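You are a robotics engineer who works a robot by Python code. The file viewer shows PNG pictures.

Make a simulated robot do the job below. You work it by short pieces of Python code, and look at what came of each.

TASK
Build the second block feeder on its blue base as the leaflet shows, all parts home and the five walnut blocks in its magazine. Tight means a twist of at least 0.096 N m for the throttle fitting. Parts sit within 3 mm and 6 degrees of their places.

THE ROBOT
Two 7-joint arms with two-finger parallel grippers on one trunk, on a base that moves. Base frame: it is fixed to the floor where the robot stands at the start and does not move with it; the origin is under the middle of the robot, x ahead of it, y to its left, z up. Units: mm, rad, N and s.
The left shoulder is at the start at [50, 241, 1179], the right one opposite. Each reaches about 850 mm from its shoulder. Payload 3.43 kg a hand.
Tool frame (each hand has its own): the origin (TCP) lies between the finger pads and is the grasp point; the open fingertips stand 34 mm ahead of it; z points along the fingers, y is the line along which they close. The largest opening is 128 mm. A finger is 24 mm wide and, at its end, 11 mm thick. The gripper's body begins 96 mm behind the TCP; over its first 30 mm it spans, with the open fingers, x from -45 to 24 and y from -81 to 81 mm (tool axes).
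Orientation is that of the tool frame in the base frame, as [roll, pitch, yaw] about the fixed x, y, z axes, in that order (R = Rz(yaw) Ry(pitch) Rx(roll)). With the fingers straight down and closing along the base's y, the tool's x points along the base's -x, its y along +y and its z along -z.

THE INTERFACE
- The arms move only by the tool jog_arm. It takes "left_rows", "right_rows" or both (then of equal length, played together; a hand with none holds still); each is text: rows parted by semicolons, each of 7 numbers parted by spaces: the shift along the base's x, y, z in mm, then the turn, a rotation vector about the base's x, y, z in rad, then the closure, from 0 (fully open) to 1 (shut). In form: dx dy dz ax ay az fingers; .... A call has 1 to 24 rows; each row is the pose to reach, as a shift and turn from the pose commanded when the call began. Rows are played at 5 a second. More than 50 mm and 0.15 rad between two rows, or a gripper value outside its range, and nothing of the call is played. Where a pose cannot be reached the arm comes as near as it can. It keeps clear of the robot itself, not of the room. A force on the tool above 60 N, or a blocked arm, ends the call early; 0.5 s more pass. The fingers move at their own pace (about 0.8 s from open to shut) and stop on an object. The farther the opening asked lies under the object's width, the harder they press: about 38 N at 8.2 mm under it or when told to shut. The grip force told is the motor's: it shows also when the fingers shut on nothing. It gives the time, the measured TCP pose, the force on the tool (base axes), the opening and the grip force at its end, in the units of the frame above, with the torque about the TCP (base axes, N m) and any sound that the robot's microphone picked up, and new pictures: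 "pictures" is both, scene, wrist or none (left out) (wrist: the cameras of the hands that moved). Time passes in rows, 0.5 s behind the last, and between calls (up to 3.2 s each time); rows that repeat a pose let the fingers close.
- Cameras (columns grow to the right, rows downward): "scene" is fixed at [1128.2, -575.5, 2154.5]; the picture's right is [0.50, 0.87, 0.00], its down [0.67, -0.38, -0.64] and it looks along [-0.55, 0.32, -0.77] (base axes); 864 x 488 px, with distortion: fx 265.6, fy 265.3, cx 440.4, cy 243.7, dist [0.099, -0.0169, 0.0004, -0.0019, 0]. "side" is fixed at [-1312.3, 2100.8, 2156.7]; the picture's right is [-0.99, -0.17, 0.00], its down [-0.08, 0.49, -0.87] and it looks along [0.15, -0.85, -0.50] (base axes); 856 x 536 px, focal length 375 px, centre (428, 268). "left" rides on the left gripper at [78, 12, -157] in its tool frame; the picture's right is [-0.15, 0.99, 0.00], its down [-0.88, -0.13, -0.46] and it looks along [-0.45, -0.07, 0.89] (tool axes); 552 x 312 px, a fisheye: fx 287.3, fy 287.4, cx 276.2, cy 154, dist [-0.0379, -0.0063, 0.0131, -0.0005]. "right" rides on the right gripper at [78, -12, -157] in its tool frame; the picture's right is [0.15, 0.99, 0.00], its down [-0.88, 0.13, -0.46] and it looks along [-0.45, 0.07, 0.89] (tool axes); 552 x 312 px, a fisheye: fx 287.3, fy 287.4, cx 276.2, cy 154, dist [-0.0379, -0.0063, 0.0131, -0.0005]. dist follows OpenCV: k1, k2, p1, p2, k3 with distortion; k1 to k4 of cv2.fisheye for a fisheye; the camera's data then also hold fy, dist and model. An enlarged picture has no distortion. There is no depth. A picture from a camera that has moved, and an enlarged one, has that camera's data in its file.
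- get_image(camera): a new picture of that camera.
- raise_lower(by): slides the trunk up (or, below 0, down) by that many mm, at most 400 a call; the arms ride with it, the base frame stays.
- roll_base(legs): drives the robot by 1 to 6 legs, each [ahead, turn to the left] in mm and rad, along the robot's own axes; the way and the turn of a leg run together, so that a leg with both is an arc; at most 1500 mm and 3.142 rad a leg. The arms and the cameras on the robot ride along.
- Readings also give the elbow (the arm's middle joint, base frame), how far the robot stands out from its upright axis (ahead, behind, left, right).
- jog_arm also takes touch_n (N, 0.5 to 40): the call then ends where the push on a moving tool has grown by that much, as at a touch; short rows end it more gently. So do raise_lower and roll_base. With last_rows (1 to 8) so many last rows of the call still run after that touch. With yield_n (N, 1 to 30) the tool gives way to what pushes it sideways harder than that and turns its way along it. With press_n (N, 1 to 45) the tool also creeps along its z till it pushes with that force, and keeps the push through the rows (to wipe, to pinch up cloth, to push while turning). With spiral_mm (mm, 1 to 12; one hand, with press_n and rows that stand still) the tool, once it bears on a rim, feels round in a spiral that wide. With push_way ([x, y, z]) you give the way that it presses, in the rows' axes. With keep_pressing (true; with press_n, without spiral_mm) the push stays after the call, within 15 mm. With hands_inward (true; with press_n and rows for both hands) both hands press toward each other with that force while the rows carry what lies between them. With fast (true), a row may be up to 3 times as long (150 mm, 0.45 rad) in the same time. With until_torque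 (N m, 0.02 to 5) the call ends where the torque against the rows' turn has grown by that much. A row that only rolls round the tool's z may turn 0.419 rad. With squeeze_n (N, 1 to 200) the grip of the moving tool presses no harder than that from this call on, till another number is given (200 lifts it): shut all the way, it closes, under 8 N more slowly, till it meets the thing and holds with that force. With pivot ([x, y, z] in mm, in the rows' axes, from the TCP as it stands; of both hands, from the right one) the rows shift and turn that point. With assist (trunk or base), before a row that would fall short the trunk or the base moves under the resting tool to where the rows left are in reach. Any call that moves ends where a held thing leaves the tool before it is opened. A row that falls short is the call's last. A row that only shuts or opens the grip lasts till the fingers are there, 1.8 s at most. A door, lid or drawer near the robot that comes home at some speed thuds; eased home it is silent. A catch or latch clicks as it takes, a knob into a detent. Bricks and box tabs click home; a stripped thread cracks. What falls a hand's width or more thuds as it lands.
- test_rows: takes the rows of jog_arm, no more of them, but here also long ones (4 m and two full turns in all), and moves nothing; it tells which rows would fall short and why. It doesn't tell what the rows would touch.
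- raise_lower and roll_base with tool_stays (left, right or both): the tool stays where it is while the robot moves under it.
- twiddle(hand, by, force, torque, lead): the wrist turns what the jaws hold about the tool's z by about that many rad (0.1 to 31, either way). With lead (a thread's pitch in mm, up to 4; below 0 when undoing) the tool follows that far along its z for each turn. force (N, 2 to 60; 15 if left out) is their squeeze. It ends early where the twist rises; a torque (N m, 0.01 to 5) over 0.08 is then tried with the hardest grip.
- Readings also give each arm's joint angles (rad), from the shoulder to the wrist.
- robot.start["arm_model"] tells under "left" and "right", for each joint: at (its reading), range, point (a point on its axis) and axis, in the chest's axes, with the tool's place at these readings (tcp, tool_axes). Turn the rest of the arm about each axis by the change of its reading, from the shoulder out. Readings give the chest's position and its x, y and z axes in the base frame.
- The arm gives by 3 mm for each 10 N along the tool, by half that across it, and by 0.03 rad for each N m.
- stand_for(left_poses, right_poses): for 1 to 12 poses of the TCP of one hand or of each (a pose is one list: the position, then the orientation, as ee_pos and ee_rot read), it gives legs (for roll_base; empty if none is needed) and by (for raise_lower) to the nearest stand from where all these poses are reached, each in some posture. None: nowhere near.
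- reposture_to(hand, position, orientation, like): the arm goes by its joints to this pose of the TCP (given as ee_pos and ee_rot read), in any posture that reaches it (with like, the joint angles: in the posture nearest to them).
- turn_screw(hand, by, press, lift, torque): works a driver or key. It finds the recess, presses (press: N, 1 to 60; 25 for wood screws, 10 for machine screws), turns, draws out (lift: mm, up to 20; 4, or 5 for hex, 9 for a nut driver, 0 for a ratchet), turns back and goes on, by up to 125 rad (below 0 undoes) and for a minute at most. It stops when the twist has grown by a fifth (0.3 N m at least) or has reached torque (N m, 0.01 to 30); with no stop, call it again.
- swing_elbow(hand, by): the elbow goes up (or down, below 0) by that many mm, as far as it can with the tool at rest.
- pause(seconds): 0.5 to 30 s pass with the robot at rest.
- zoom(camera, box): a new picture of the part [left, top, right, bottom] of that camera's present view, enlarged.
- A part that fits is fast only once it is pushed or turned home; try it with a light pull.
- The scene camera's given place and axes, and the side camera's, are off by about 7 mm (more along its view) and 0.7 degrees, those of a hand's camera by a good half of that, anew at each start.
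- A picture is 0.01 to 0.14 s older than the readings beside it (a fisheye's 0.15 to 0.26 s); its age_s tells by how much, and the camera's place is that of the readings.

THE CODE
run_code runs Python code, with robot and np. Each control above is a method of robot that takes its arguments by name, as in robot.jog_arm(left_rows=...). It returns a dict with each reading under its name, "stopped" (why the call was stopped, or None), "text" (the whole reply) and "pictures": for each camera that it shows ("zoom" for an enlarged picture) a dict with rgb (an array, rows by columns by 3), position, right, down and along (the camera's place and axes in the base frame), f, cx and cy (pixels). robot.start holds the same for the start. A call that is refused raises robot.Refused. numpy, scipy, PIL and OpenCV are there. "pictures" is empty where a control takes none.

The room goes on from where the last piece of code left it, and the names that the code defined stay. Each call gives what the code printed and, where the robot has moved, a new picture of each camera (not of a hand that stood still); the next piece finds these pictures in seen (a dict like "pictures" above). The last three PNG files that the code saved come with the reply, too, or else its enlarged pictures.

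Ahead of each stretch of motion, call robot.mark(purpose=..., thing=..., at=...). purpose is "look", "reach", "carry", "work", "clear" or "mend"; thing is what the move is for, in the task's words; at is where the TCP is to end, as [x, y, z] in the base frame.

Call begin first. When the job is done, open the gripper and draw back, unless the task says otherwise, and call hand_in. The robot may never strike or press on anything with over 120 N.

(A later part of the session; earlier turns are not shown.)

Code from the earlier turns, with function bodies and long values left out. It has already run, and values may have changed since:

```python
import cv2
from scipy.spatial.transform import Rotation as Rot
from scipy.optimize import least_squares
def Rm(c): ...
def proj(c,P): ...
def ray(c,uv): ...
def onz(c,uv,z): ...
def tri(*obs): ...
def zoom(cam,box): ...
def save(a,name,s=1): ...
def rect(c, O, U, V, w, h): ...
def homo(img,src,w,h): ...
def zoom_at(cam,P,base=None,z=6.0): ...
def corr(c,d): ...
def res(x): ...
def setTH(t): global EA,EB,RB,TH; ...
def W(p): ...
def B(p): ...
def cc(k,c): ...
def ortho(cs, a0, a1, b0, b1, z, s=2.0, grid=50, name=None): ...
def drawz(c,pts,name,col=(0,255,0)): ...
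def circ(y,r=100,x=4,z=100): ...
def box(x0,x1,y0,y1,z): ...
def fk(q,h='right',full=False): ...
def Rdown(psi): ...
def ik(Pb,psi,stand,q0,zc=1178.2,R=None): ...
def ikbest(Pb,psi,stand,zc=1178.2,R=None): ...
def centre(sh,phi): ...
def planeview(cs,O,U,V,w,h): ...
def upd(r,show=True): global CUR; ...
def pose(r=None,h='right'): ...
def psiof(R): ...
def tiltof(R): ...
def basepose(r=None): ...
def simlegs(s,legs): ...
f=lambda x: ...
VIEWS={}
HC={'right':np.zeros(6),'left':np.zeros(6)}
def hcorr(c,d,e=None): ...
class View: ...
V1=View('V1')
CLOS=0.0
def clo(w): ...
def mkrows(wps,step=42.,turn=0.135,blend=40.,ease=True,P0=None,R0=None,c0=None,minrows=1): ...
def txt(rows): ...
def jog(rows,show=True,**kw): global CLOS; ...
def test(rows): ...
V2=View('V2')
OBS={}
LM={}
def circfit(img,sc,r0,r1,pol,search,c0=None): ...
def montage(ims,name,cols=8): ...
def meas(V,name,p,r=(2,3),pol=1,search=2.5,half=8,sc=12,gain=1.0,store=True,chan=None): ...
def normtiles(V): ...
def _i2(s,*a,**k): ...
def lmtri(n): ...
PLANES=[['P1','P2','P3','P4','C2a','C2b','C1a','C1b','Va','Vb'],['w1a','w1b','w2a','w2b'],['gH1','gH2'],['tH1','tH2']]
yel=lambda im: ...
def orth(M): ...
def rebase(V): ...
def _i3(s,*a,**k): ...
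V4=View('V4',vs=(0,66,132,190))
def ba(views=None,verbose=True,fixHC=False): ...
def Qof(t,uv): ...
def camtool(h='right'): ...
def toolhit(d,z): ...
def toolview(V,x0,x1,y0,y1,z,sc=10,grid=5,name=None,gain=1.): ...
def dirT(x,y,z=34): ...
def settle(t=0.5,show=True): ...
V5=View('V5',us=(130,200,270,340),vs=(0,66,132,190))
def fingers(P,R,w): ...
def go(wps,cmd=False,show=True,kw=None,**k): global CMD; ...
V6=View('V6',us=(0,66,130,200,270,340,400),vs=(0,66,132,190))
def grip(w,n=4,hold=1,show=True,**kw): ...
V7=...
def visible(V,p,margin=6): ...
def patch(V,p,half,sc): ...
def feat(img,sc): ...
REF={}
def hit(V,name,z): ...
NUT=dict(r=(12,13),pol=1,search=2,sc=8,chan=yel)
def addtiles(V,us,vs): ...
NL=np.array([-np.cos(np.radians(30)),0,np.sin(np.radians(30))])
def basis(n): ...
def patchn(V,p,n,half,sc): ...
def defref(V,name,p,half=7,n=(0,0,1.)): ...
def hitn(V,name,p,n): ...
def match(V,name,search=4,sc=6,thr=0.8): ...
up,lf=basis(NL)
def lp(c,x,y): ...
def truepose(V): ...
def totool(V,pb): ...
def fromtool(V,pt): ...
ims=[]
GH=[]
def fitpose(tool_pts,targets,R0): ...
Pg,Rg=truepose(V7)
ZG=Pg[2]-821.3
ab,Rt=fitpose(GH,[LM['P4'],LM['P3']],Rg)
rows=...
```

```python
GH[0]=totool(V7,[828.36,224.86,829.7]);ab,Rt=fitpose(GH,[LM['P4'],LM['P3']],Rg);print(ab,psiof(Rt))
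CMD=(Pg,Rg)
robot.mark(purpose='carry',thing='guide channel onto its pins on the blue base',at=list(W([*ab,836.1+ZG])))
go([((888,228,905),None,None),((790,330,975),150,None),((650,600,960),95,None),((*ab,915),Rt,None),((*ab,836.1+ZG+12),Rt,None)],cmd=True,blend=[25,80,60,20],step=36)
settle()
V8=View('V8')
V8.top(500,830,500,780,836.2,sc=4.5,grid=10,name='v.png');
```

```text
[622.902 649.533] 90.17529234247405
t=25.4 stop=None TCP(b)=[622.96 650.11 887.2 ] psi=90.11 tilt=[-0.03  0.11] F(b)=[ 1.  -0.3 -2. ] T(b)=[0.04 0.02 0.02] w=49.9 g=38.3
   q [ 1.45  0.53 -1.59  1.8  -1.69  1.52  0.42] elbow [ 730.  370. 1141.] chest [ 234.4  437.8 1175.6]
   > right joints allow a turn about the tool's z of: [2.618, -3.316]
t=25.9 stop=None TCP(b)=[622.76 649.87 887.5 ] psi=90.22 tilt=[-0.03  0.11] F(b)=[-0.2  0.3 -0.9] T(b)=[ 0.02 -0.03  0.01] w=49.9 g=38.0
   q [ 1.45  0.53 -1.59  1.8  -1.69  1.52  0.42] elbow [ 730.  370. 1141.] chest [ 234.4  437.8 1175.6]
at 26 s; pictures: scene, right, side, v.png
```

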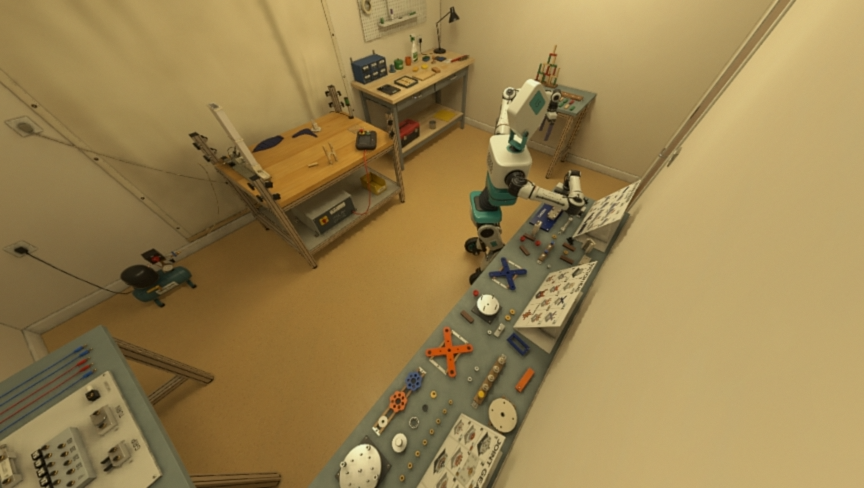

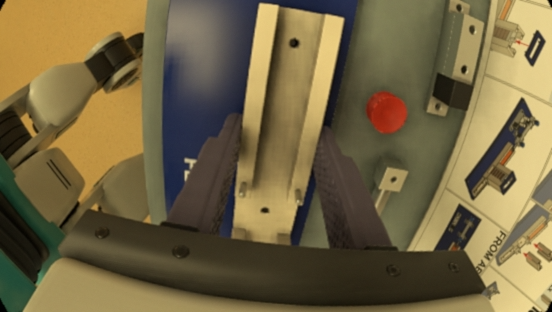

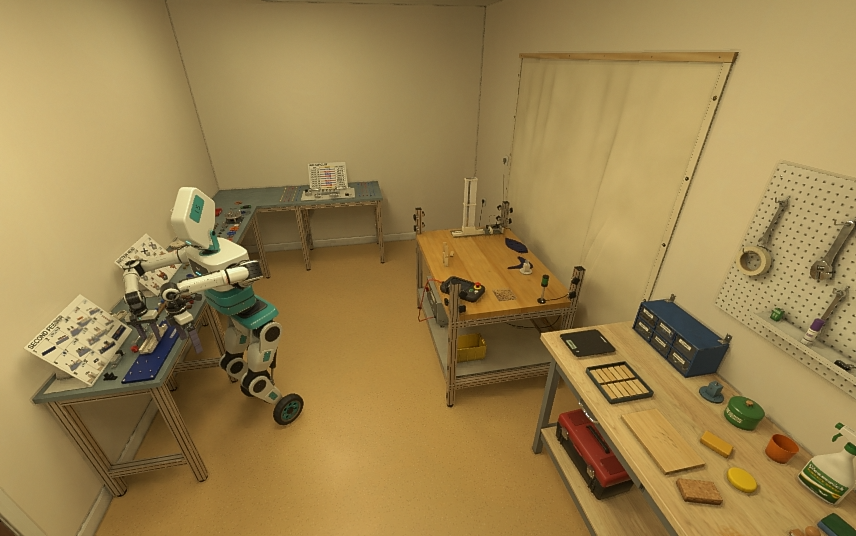

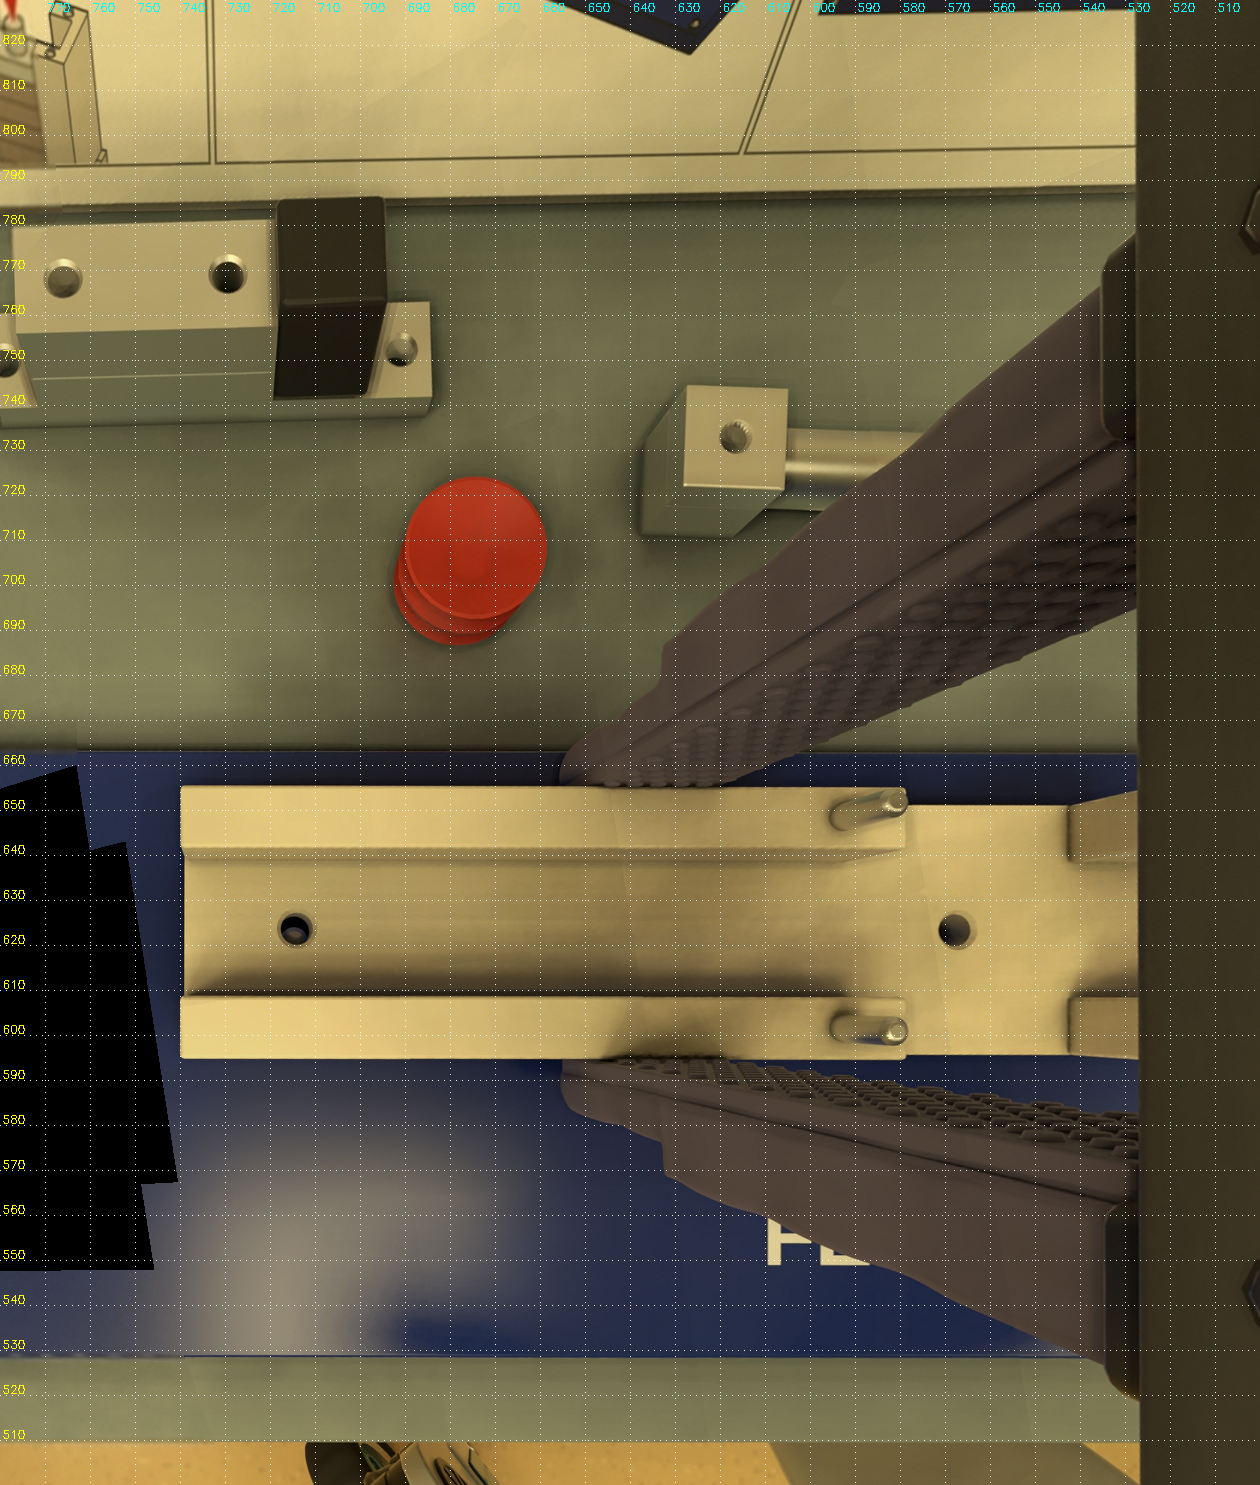

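```python
ims=[]
def matchall(V,search=6,names=None):
    out=[]
    for n in (names or REF):
        if REF[n][0]!=V.name and n not in GONE and visible(V,LM[n]):
            q,im=match(V,n,search=search)
            if q is not None: out.append(im)
    return out
GONE=set()
defref(V8,'tFb',(550.5,607,836.25),3.5)
for n,p in{'fg':(0,612),'fh':(0,733)}.items(): pass
def onleaf(V,a,b,z=836.2):
    C=B(V.cam()['position']);d=np.array([a,b,z])-C;return C+d*((LM['fc']-C)@NL)/(d@NL)
for n,p in{'fg':(797,614.5),'fh':(795,733),'fi':(823,627)}.items(): defref(V8,n,onleaf(V8,*p),6,NL)
for V in(V1,V2): ims+=matchall(V,names=['tFb','fg','fh','fi'])
ims+=matchall(V8)
def atz(V,a,b,z0,z): C=B(V.cam()['position']);d=np.array([a,b,z0])-C;return C+d*(z-C[2])/d[2]
red=lambda im: np.clip(im[...,0]-im[...,1],0,255)
for n,p,z in(('vp1',(768,766),852),('vp2',(769,729.5),852),('vh2',(752.3,690.7),827),('port2',(733,616.5),841)):
    q,im=meas(V8,n,atz(V8,*p,836.2,z),r=(3.3,4.3),pol=0,search=1.2);ims.append(im);LM[n]=q
    if n!='port2': ims.append(meas(V1,n,q,r=(3.3,4.3),pol=0,search=2)[1])
q,im=meas(V8,'cup3',atz(V8,708.3,674.3,836.2,845),r=(14,15.6),pol=1,search=1.5,sc=6,chan=red);ims.append(im);LM['cup3']=q
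ims.append(meas(V1,'cup3',q,r=(14,15.6),pol=1,search=3,sc=6,chan=red)[1])
montage(ims,'v.png',8)
```

```text
at 26 s; pictures: v.png
```

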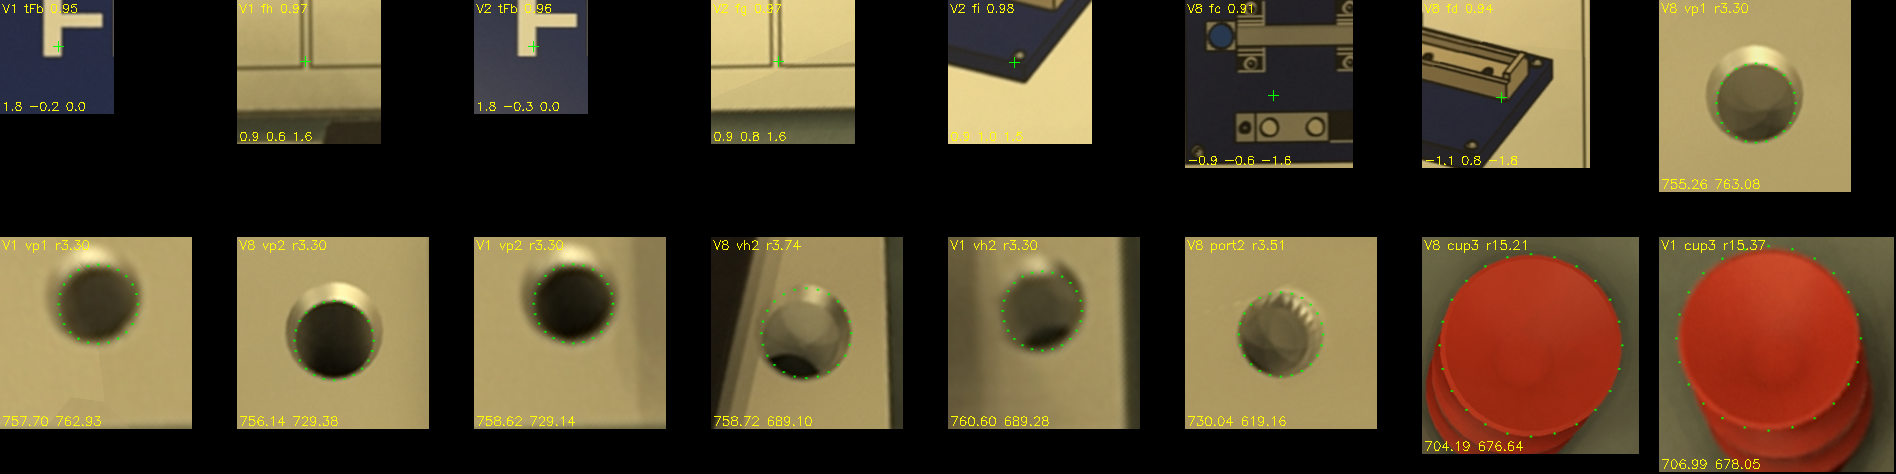

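```python
for k in[('V8','vh2'),('V1','vh2')]: OBS.pop(k,None)
PLANES[4].append('tFb');PLANES.append(['vp1','vp2'])
V8.sp=0.8;V8.sr=0.002
for V in(V1,V4,V5,V6,V7): V.sp=0.8;V.sr=0.002
GQ=[V7.dirQ([828.36,224.86,829.7]),V7.dirQ([960.94,223.4,829.7])]
ba();print({n:LM[n] for n in('P3','P4','gH1','tF')})
def showpose(V): P,R=truepose(V);print(V.name,'true',B(P),'psi %.2f'%psiof(R),'tilt',tiltof(R),'read',B(V.P))
showpose(V7);showpose(V8)
def hitQ(V,d,z): c=V.cam();d=d@Rm(c);return B(c['position']+d*(z-c['position'][2])/d[2])
zf=LM['gH1'][2]+0.4
GH=[totool(V7,hitQ(V7,d,zf)) for d in GQ];print(GH,np.linalg.norm(GH[0]-GH[1]))
ims=[]
for g,n in zip(GH,('P4','P3')):
    p=fromtool(V8,g);print(n,'hole',p,'pin',LM[n],'move',(LM[n]-p)[:2])
    th=np.linspace(0,2*np.pi,40);cir=lambda c,r,z:np.c_[c[0]+r*np.cos(th),c[1]+r*np.sin(th),np.full(40,z)]
    ims.append(V8.top(p[0]-7,p[0]+7,p[1]-7,p[1]+7,p[2],30,grid=0,gain=1.6,lines=[cir(p,4,p[2])]+([cir(LM[n],3,LM[n][2])] if n=='P4' else [])))
montage(ims,'v.png')
```

```text
HC [-0.861 -2.677  1.588] [ 0.231 -0.137 -0.287] sd [0.362 0.396 0.368] [0.108 0.094 0.074] rms 0.061
  V1 [-1.101 -0.408 -0.049] [0.039 0.06  0.041]
  V2 [ 0.285 -0.048  0.935] [ 0.116  0.063 -0.04 ]
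  V3 [ 0.43  -0.385 -0.724] [ 0.115  0.215 -0.092]
  V4 [ 0.329 -0.378 -0.779] [-0.15   0.009 -0.082]
  V6 [-0.034  0.757  1.007] [ 0.023  0.036 -0.089]
  V7 [-0.333  0.115 -0.402] [ 0.026 -0.023  0.051]
  V8 [ 1.124 -0.061  0.373] [-0.021 -0.035  0.013]
  worst [('V2', 'gH1', 0.31), ('V2', 'fa', 0.17), ('V4', 'gH1', 0.16), ('V1', 'fa', 0.12), ('V1', 'spc', 0.12)]
{'P3': array([621.674, 582.717, 841.624]), 'P4': array([621.89 , 715.089, 841.626]), 'gH1': array([812.979, 221.536, 828.971]), 'tF': array([555.033, 605.69 , 836.175])}
V7 true [893.861 224.558 860.499] psi 179.72 tilt [-0.091  0.176] read [894.196 224.444 860.9  ]
V8 true [623.878 649.806 887.874] psi 90.24 tilt [0.    0.094] read [622.756 649.866 887.5  ]
[array([65.638, -0.139, 31.233]), array([-67.013,  -0.827,  31.018])] 132.6523350841269
P4 hole [623.469 715.493 856.749] pin [621.89  715.089 841.626] move [-1.579 -0.404]
P3 hole [623.328 582.841 856.746] pin [621.674 582.717 841.624] move [-1.654 -0.124]
at 26 s; pictures: v.png
```

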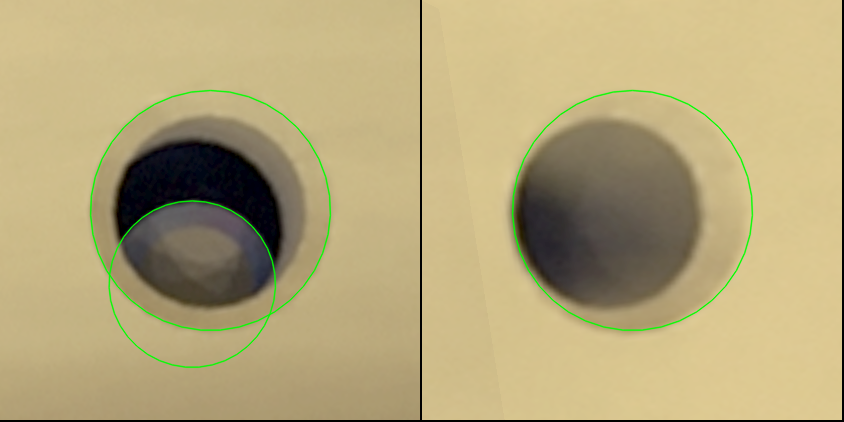

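```python
def rel(ds,c=None,show=True,**kw):
    """rows as bench shifts (da,db,dz[,turn about z in deg])"""
    global CMD
    rows=[[*W(d[:3]),0,0,np.radians(d[3]) if len(d)>3 else 0,CLOS if c is None else (c[i] if np.ndim(c) else c)] for i,d in enumerate(ds)]
    r=jog(rows,show=show,**kw);last=np.array(rows[-1])
    CMD=(CMD[0]+last[:3],Rot.from_rotvec(last[3:6]).as_matrix()@CMD[1]) if not r['stopped'] else pose()
    return r
robot.mark(purpose='work',thing='press the guide channel home on its pins',at=list(W([621.2,649.6,875.5])))
r=rel([(-1.62,-.26,-z) for z in(2,4,6,8,10,12,14,16,18)],touch_n=12)
```

```text
t=28.4 stop=stopped in row 9 (right hand): the force on the tool changed by as much as was asked; the commanded pose now lies on the row's line, as far along as the tool got TCP(b)=[621.4  650.81 877.1 ] psi=90.22 tilt=[0.21 0.12] F(b)=[ 0.8 -0.3  0.1] T(b)=[-0.05  0.06  0.03] w=49.9 g=37.9
   q [ 1.43  0.52 -1.6   1.8  -1.71  1.5   0.43] elbow [ 728.  370. 1134.] chest [ 234.2  437.6 1175.5]
   > right joints allow a turn about the tool's z of: [2.618, -3.316]
   > heard: snap
   > stopped in row 9 (right hand): the force on the tool changed by as much as was asked; the commanded pose now lies on the row's line, as far along as the tool got
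at 28 s; pictures: scene, right, side
```

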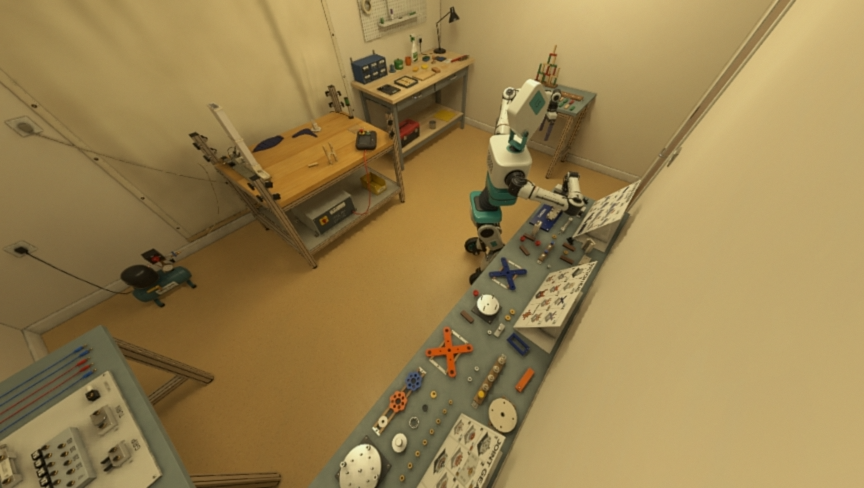

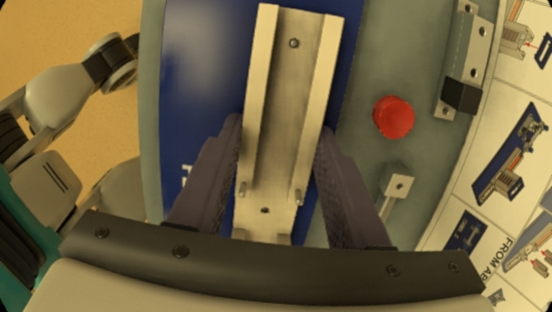

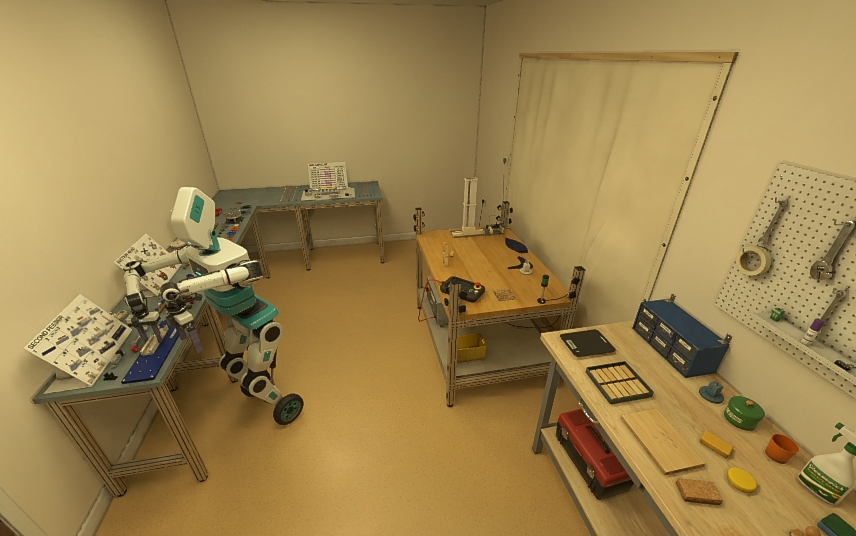

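```python
CIRC={'vp1':dict(r=(3.3,3.31),pol=-1),'vp2':dict(r=(3.3,3.31),pol=-1),'cup3':dict(r=(14.8,15.6),pol=1,sc=6,chan=red)}
def locate(V,extra=(),search=6,show=True,sp=0.8,sr=0.002,name='lm.png'):
    """pose of one view from known landmarks"""
    ims=matchall(V,search)
    for n in extra: ims.append(meas(V,n,LM[n],**{'search':2.5,**CIRC[n]})[1])
    V.sp=sp;V.sr=sr;pnp(V,show)
    if ims and name: montage(ims,name,8)
def pnp(V,show=True):
    ob=[(n,d) for (v,n),d in OBS.items() if v==V.name and n in LM];X=W(np.array([LM[n] for n,_ in ob]));D=np.array([d for _,d in ob]);arm=V.P-V.raw['position']
    def rr(e):
        c=hcorr(V.raw,HC[V.hand],e);Q=(X-c['position'])@Rm(c).T;dist=np.linalg.norm(Q,axis=1);return np.cross(Q/dist[:,None],D)*dist[:,None],dist
    def f(e):
        r,dist=rr(e);return np.r_[(r/(0.08+dist[:,None]*0.0003)).ravel(),(e[:3]+np.cross(e[3:],arm))/V.sp,e[3:]/V.sr]
    V.e=least_squares(f,np.zeros(6),x_scale=[1,1,1,.002,.002,.002],loss='soft_l1',f_scale=2.).x
    if show: print('  res',{n:round(float(x),2) for (n,_),x in zip(ob,np.linalg.norm(rr(V.e)[0],axis=1))});showpose(V)
V9=View('V9',us=(130,200,270,340,405,472),vs=(0,66,132,190))
locate(V9,['vp1','vp2','cup3'])
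ims=[]
for g,n in zip(GH,('P4','P3')):
    p=fromtool(V9,g);print(n,'hole',p,'pin',LM[n],'underside',p[2]-8.2)
    ims.append(V9.top(p[0]-7,p[0]+7,p[1]-7,p[1]+7,p[2],30,grid=0,gain=1.6,lines=[cir(p,4,p[2])]+([cir(LM[n],3,LM[n][2])] if n=='P4' else [])))
montage(ims,'v.png')
```

```text
res {'fc': 0.05, 'fd': 0.04, 'tFb': 0.01, 'fg': 0.03, 'fh': 0.01, 'fi': 0.05, 'vp1': 0.04, 'vp2': 0.07, 'cup3': 0.05}
V9 true [622.177 649.361 876.585] psi 90.24 tilt [0.166 0.069] read [621.402 650.807 877.1  ]
P4 hole [621.855 715.035 845.431] pin [621.89  715.089 841.626] underside 837.2307980017835
P3 hole [621.719 582.383 845.485] pin [621.674 582.717 841.624] underside 837.2846973572993
at 28 s; pictures: lm.png, v.png
```

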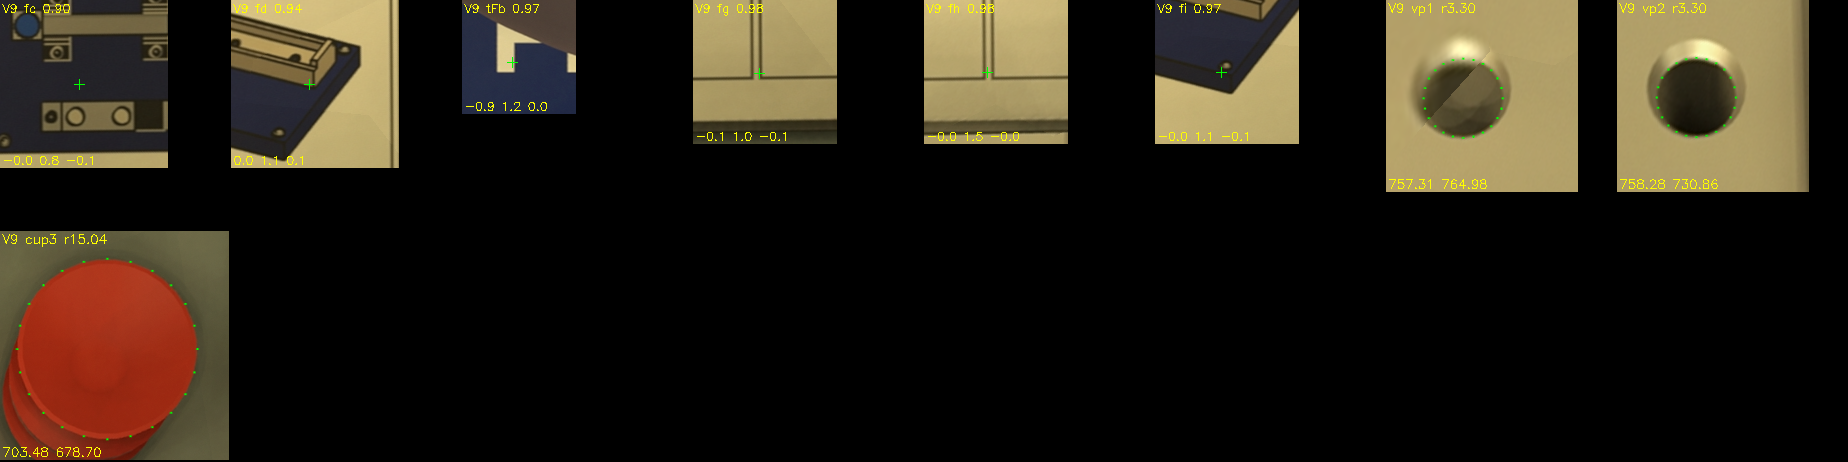

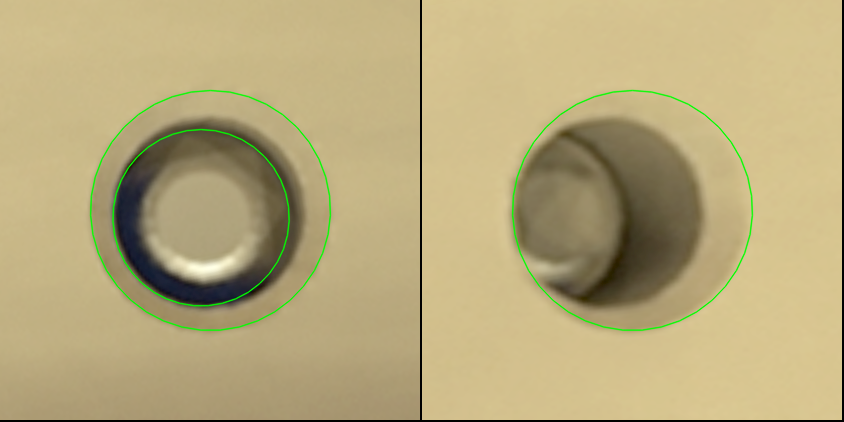

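```python
r=rel([(0,0,-z) for z in(3,6,9,12,14)],touch_n=24)
V10=View('V10',us=(130,200,340,405,472),vs=(0,66,132,190))
locate(V10,['vp1','vp2','cup3'],name=None)
ims=[]
for g,n in zip(GH,('P4','P3')):
    p=fromtool(V10,g);print(n,'hole',p,'pin',LM[n],'underside',p[2]-8.2)
    ims.append(V10.top(p[0]-7,p[0]+7,p[1]-7,p[1]+7,p[2],30,grid=0,gain=1.6,lines=[cir(p,4,p[2])]+([cir(LM[n],3,LM[n][2])] if n=='P4' else [])))
montage(ims,'v.png')
```

```text
t=30.0 stop=stopped in row 5 (right hand): the force on the tool changed by as much as was asked; the commanded pose now lies on the row's line, as far along as the tool got TCP(b)=[621.4  650.81 877.1 ] psi=90.22 tilt=[0.21 0.12] F(b)=[-0.1 -2.3  0.8] T(b)=[ 0.08 -0.12 -0.11] w=49.9 g=37.8
   q [ 1.43  0.52 -1.6   1.8  -1.71  1.5   0.43] elbow [ 728.  370. 1134.] chest [ 234.1  437.5 1175.3]
   > right joints allow a turn about the tool's z of: [2.618, -3.316]
   > stopped in row 5 (right hand): the force on the tool changed by as much as was asked; the commanded pose now lies on the row's line, as far along as the tool got
  res {'fc': 0.06, 'fd': 0.05, 'tFb': 0.01, 'fg': 0.03, 'fh': 0.01, 'fi': 0.05, 'vp1': 0.03, 'vp2': 0.07, 'cup3': 0.05}
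V10 true [622.165 649.359 876.584] psi 90.24 tilt [0.172 0.068] read [621.402 650.807 877.1  ]
P4 hole [621.85  715.033 845.428] pin [621.89  715.089 841.626] underside 837.2278918970102
P3 hole [621.707 582.381 845.484] pin [621.674 582.717 841.624] underside 837.2842189227481
at 30 s; pictures: scene, side, v.png
```

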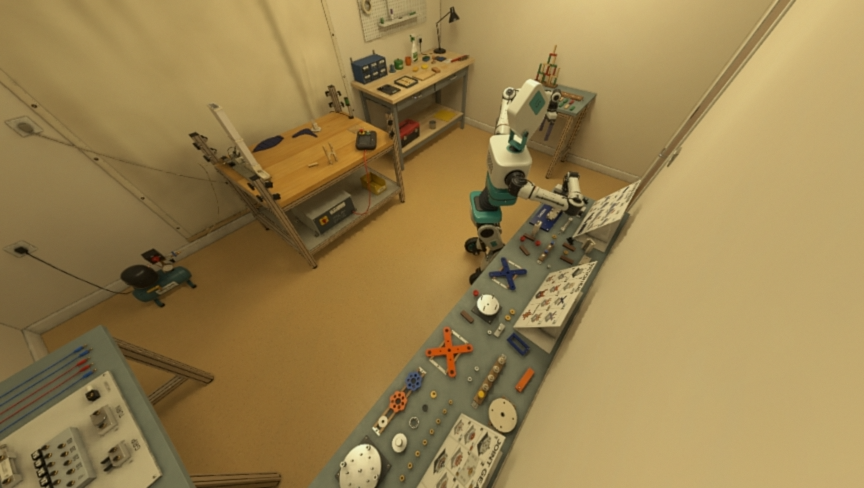

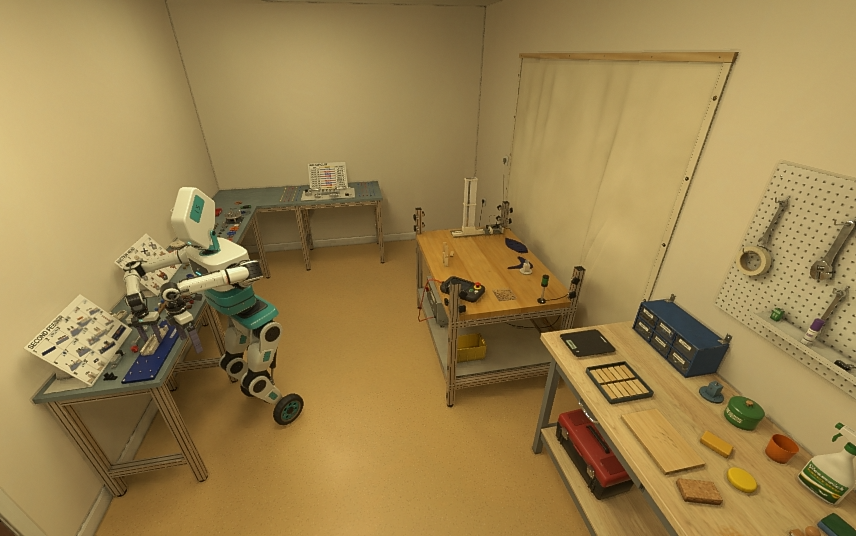

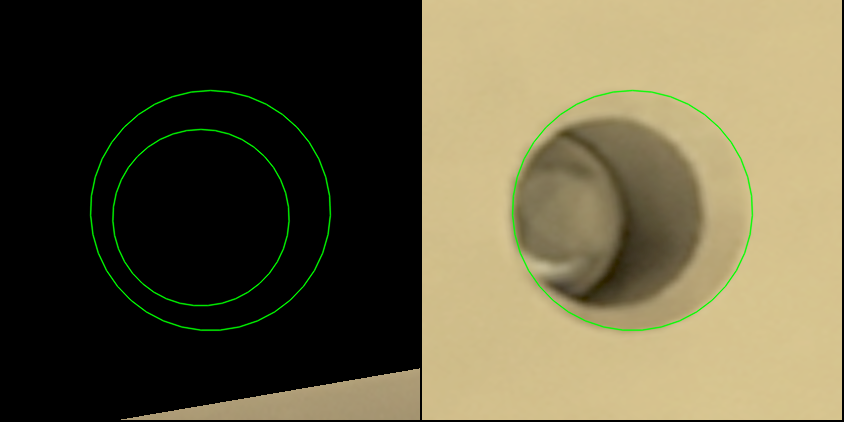

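```python
ZT=820.1;ZP=836.1
CMD=truepose(V10);p0=B(CMD[0])
robot.mark(purpose='clear',thing='guide channel',at=list(W([p0[0],p0[1],925])))
grip(62,n=1,hold=0,show=False)
robot.mark(purpose='reach',thing='tray at the end of the guide',at=list(W([922,346.7,858])))
go([((p0[0],p0[1],930),None,62),((760,500,985),89,66),((915,348,975),88.4,68),((922,346.7,895),88.4,68)],cmd=True,blend=[30,80,45])
settle()
V11=View('V11')
V11.top(760,1020,230,500,838,sc=4.5,grid=10,name='v.png');
```

```text
t=34.3 stop=None TCP(b)=[922.41 346.57 894.8 ] psi=88.56 tilt=[-0.2   0.06] F(b)=[-0.7  0.2 -0.2] T(b)=[-0.01 -0.01  0.04] w=67.0 g=0.0
   q [ 1.37  1.28 -1.46  1.37 -1.61  1.48 -0.73] elbow [ 703.  142. 1161.] chest [ 233.5  437.7 1180. ]
   > right joints allow a turn about the tool's z of: [3.665, -2.269]
t=34.8 stop=None TCP(b)=[922.13 346.68 894.8 ] psi=88.56 tilt=[-0.09  0.17] F(b)=[ 0.1 -0.7 -0.7] T(b)=[ 0.01 -0.01 -0.03] w=67.0 g=0.0
   q [ 1.37  1.28 -1.46  1.37 -1.61  1.48 -0.73] elbow [ 705.  143. 1159.] chest [ 233.5  437.8 1180. ]
at 35 s; pictures: scene, right, side, v.png
```

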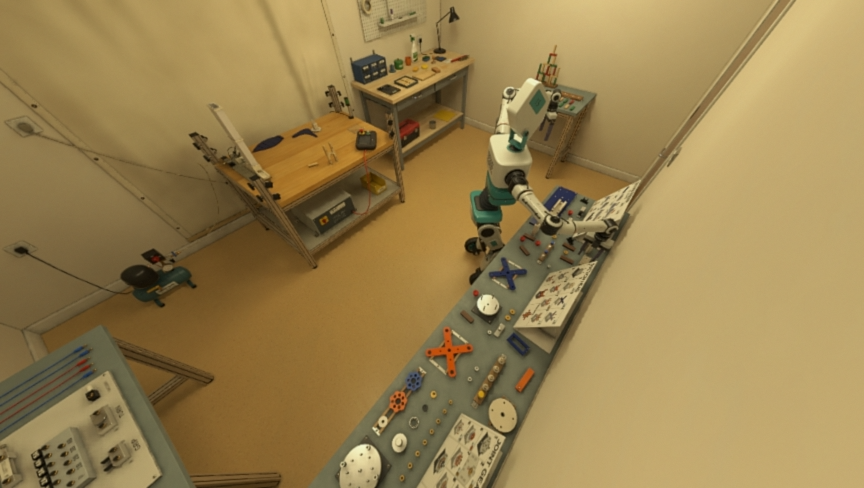

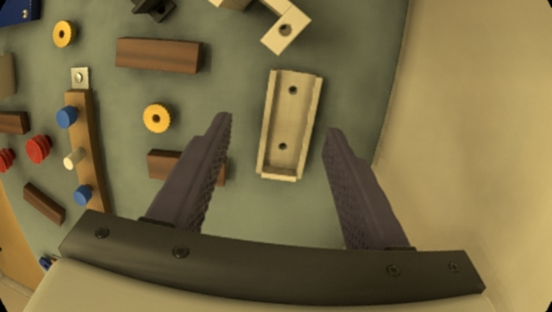

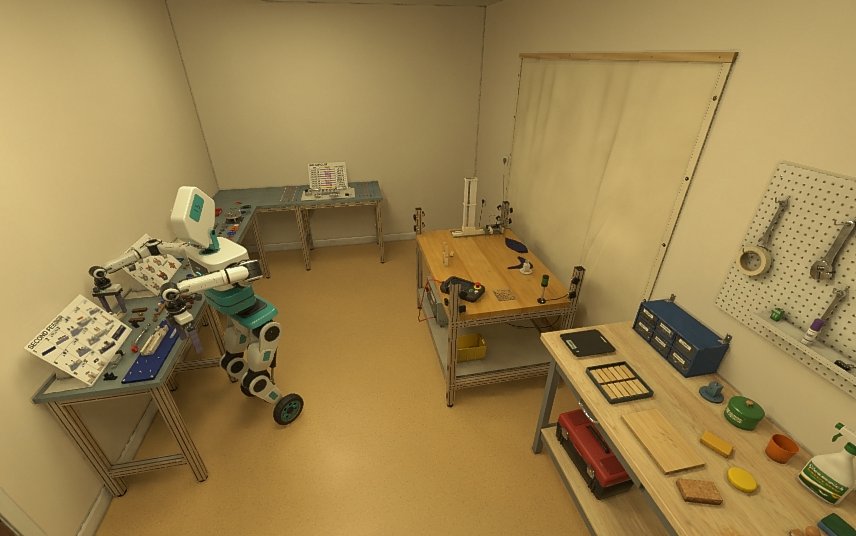

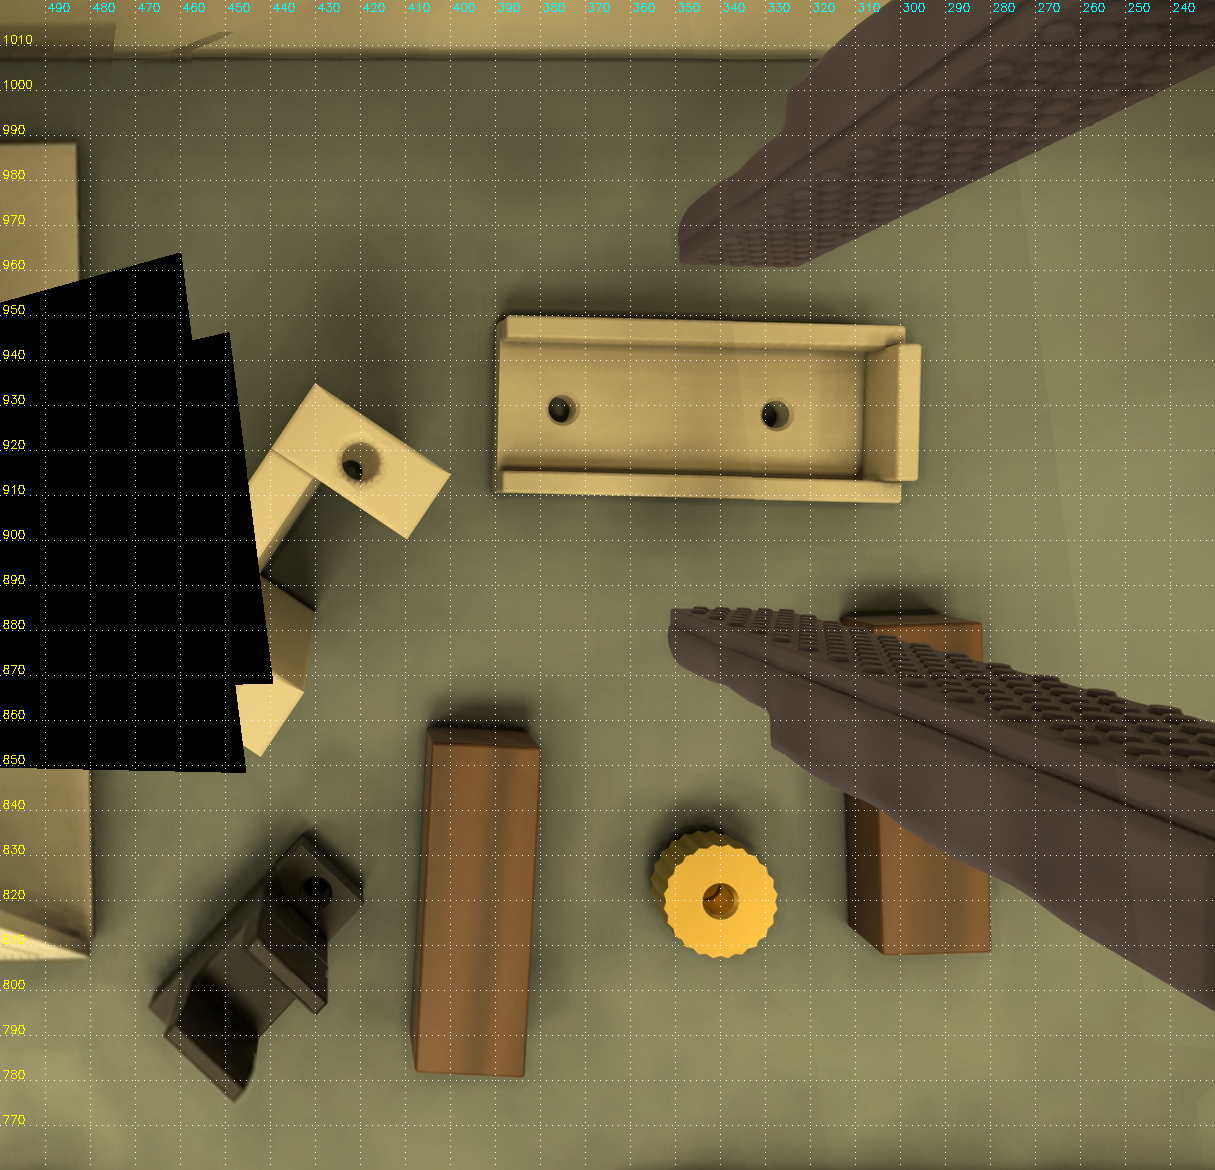

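```python
CIRC.update({'nut2':NUT,'nut':NUT,'tH1':dict(r=(2.9,3.3),pol=-1),'tH2':dict(r=(2.9,3.3),pol=-1),'eye':dict(r=(7.5,8.6),pol=1,sc=8),'spc':dict(r=(7.5,8.6),pol=1,sc=8)})
locate(V11,['nut2','nut','tH1','tH2'],name='lm.png')
CMD=truepose(V11)
r=go([((922,346.7,857.5),88.4,68)],cmd=True,step=12,kw=dict(touch_n=5))
if not r['stopped']:
    grip(26,n=3,hold=2)
    V12=View('V12',us=(0,66,130,200,270,340),vs=(0,66,132,190))
    locate(V12,['nut2'],name=None)
    toolview(V12,-70,100,-60,60,V12.P[2]-827.2,sc=6,grid=10,name='v.png');
```

```text
res {'nut2': 0.06, 'nut': 0.05, 'tH1': 0.04, 'tH2': 0.01}
V11 true [922.184 346.184 894.757] psi 88.58 tilt [-0.06   0.155] read [922.132 346.677 894.8  ]
t=36.8 stop=None TCP(b)=[920.93 347.45 857.6 ] psi=88.56 tilt=[-0.09  0.17] F(b)=[-0.9 -0.3  0.3] T(b)=[ 0.02 -0.02 -0.03] w=67.0 g=0.1
   q [ 1.29  1.26 -1.48  1.35 -1.61  1.38 -0.73] elbow [ 704.  145. 1151.] chest [ 233.5  437.8 1180. ]
   > right joints allow a turn about the tool's z of: [3.665, -2.269]
t=38.4 stop=None TCP(b)=[920.84 347.49 857.6 ] psi=88.56 tilt=[-0.2   0.18] F(b)=[ 1.2 -0.3 -0.2] T(b)=[-0.01  0.01  0.  ] w=39.4 g=38.3
   q [ 1.29  1.26 -1.48  1.35 -1.61  1.38 -0.73] elbow [ 704.  145. 1151.] chest [ 233.5  437.8 1180. ]
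   > right joints allow a turn about the tool's z of: [3.665, -2.269]
  res {'nut2': 0.03}
V12 true [921.714 347.434 857.19 ] psi 88.57 tilt [-0.181  0.178] read [920.836 347.489 857.6  ]
at 38 s; pictures: scene, right, side, lm.png, v.png
```

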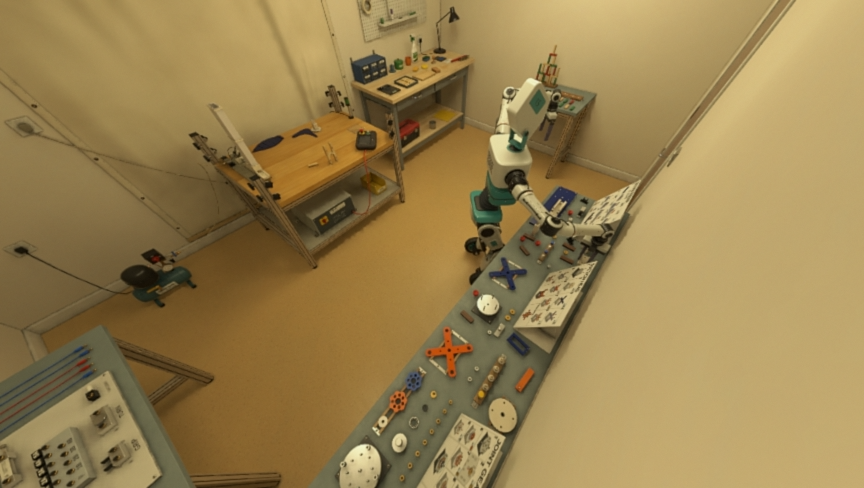

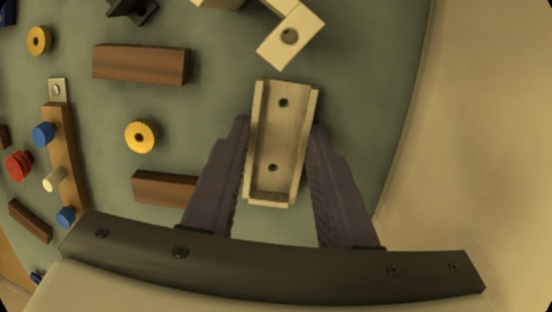

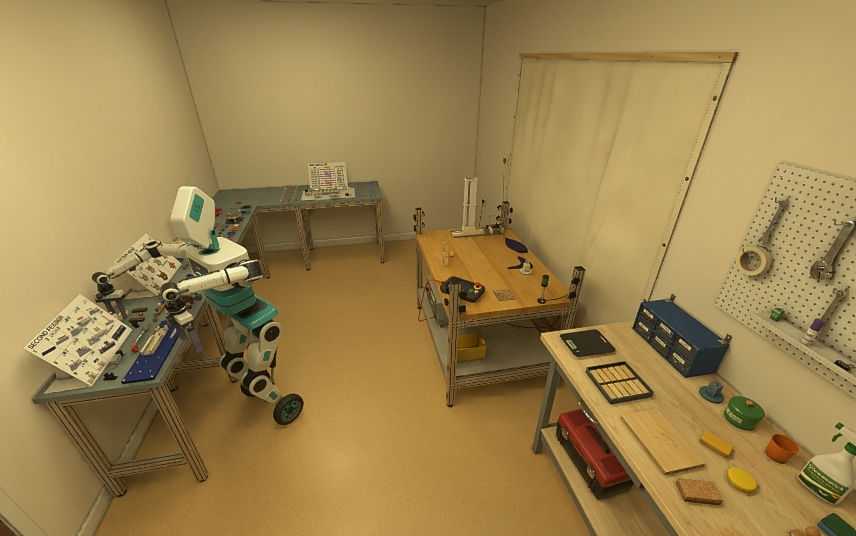

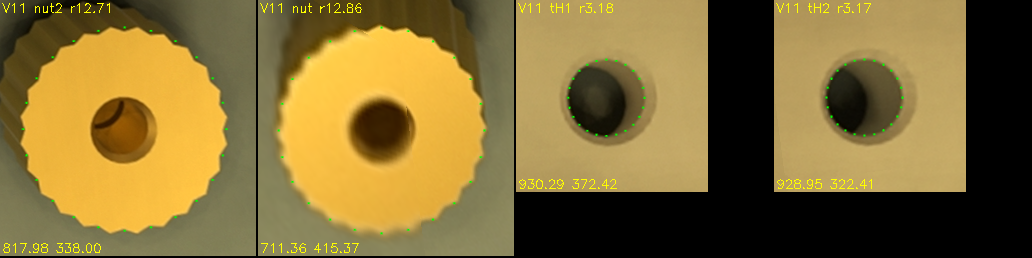

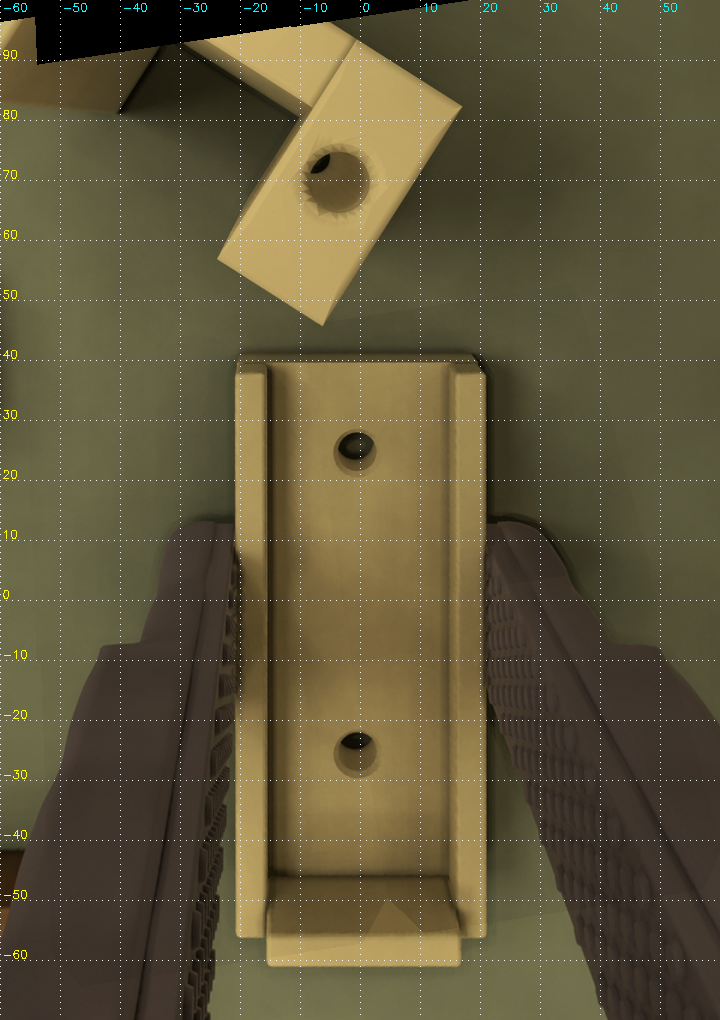

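```python
ims=[];TQ=[]
for x in(24.6,-25.4):
    p=fromtool(V12,[x,-0.5,30.5]);p[2]=LM['tH1'][2];q,im=meas(V12,'T',p,r=(2.9,3.3),pol=-1,search=1.5,sc=24,store=False);ims.append(im);TQ.append(totool(V12,q))
print(TQ,np.linalg.norm(TQ[0]-TQ[1]));montage(ims,'v2.png')
Pg,Rg=truepose(V12);ZG=Pg[2]-ZT
ab,Rt=fitpose(TQ,[LM['P2'],LM['P1']],Rg);print(ab,psiof(Rt),ZG)
CMD=(Pg,Rg)
robot.mark(purpose='carry',thing='tray onto its pins beside the guide channel',at=list(W([*ab,ZP+ZG])))
go([((919,340,975),None,None),((660,470,975),Rt,None),((ab[0],ab[1]-5,925),Rt,None),((ab[0],ab[1]-2.5,ZP+ZG+11),Rt,None)],cmd=True,blend=[60,50,20],step=38)
settle()
V13=View('V13')
CIRC['port1']=dict(r=(2.7,3.2),pol=-1)
locate(V13,['nut','eye'])
V13.top(520,800,380,600,ZP+11+6.5,sc=5,grid=10,name='v.png');
```

```text
[array([24.683, -0.502, 30.767]), array([-25.319,  -0.456,  30.615])] 50.0018172870251
[622.165 492.161] 89.92281024431571 37.08971244917734
t=41.8 stop=None TCP(b)=[621.76 489.51 882.8 ] psi=89.54 tilt=[-0.43  0.12] F(b)=[-0.2  0.2  0. ] T(b)=[ 0.02  0.02 -0.01] w=39.4 g=37.9
   q [ 1.36  1.05 -1.57  2.31 -1.77  1.5   0.43] elbow [ 726.  210. 1144.] chest [ 233.5  437.8 1179.9]
   > right joints allow a turn about the tool's z of: [2.618, -3.316]
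t=42.3 stop=None TCP(b)=[621.84 489.16 882.9 ] psi=89.54 tilt=[-0.44  0.  ] F(b)=[-0.1  0.9 -0.6] T(b)=[0.   0.04 0.02] w=39.4 g=37.8
   q [ 1.36  1.05 -1.57  2.31 -1.77  1.5   0.43] elbow [ 726.  210. 1144.] chest [ 233.5  437.8 1179.9]
  res {'tD': 0.05, 'tR': 0.07, 't2': 0.05, 'fa': 0.16, 'fb': 0.09, 'fc': 0.03, 'fd': 0.11, 'fe': 0.02, 'fg': 0.15, 'fi': 0.09, 'nut': 0.17, 'eye': 0.21}
V13 true [623.293 489.61  882.453] psi 89.47 tilt [-0.432 -0.034] read [621.838 489.159 882.9  ]
at 42 s; pictures: scene, right, side, v2.png, v.png
```

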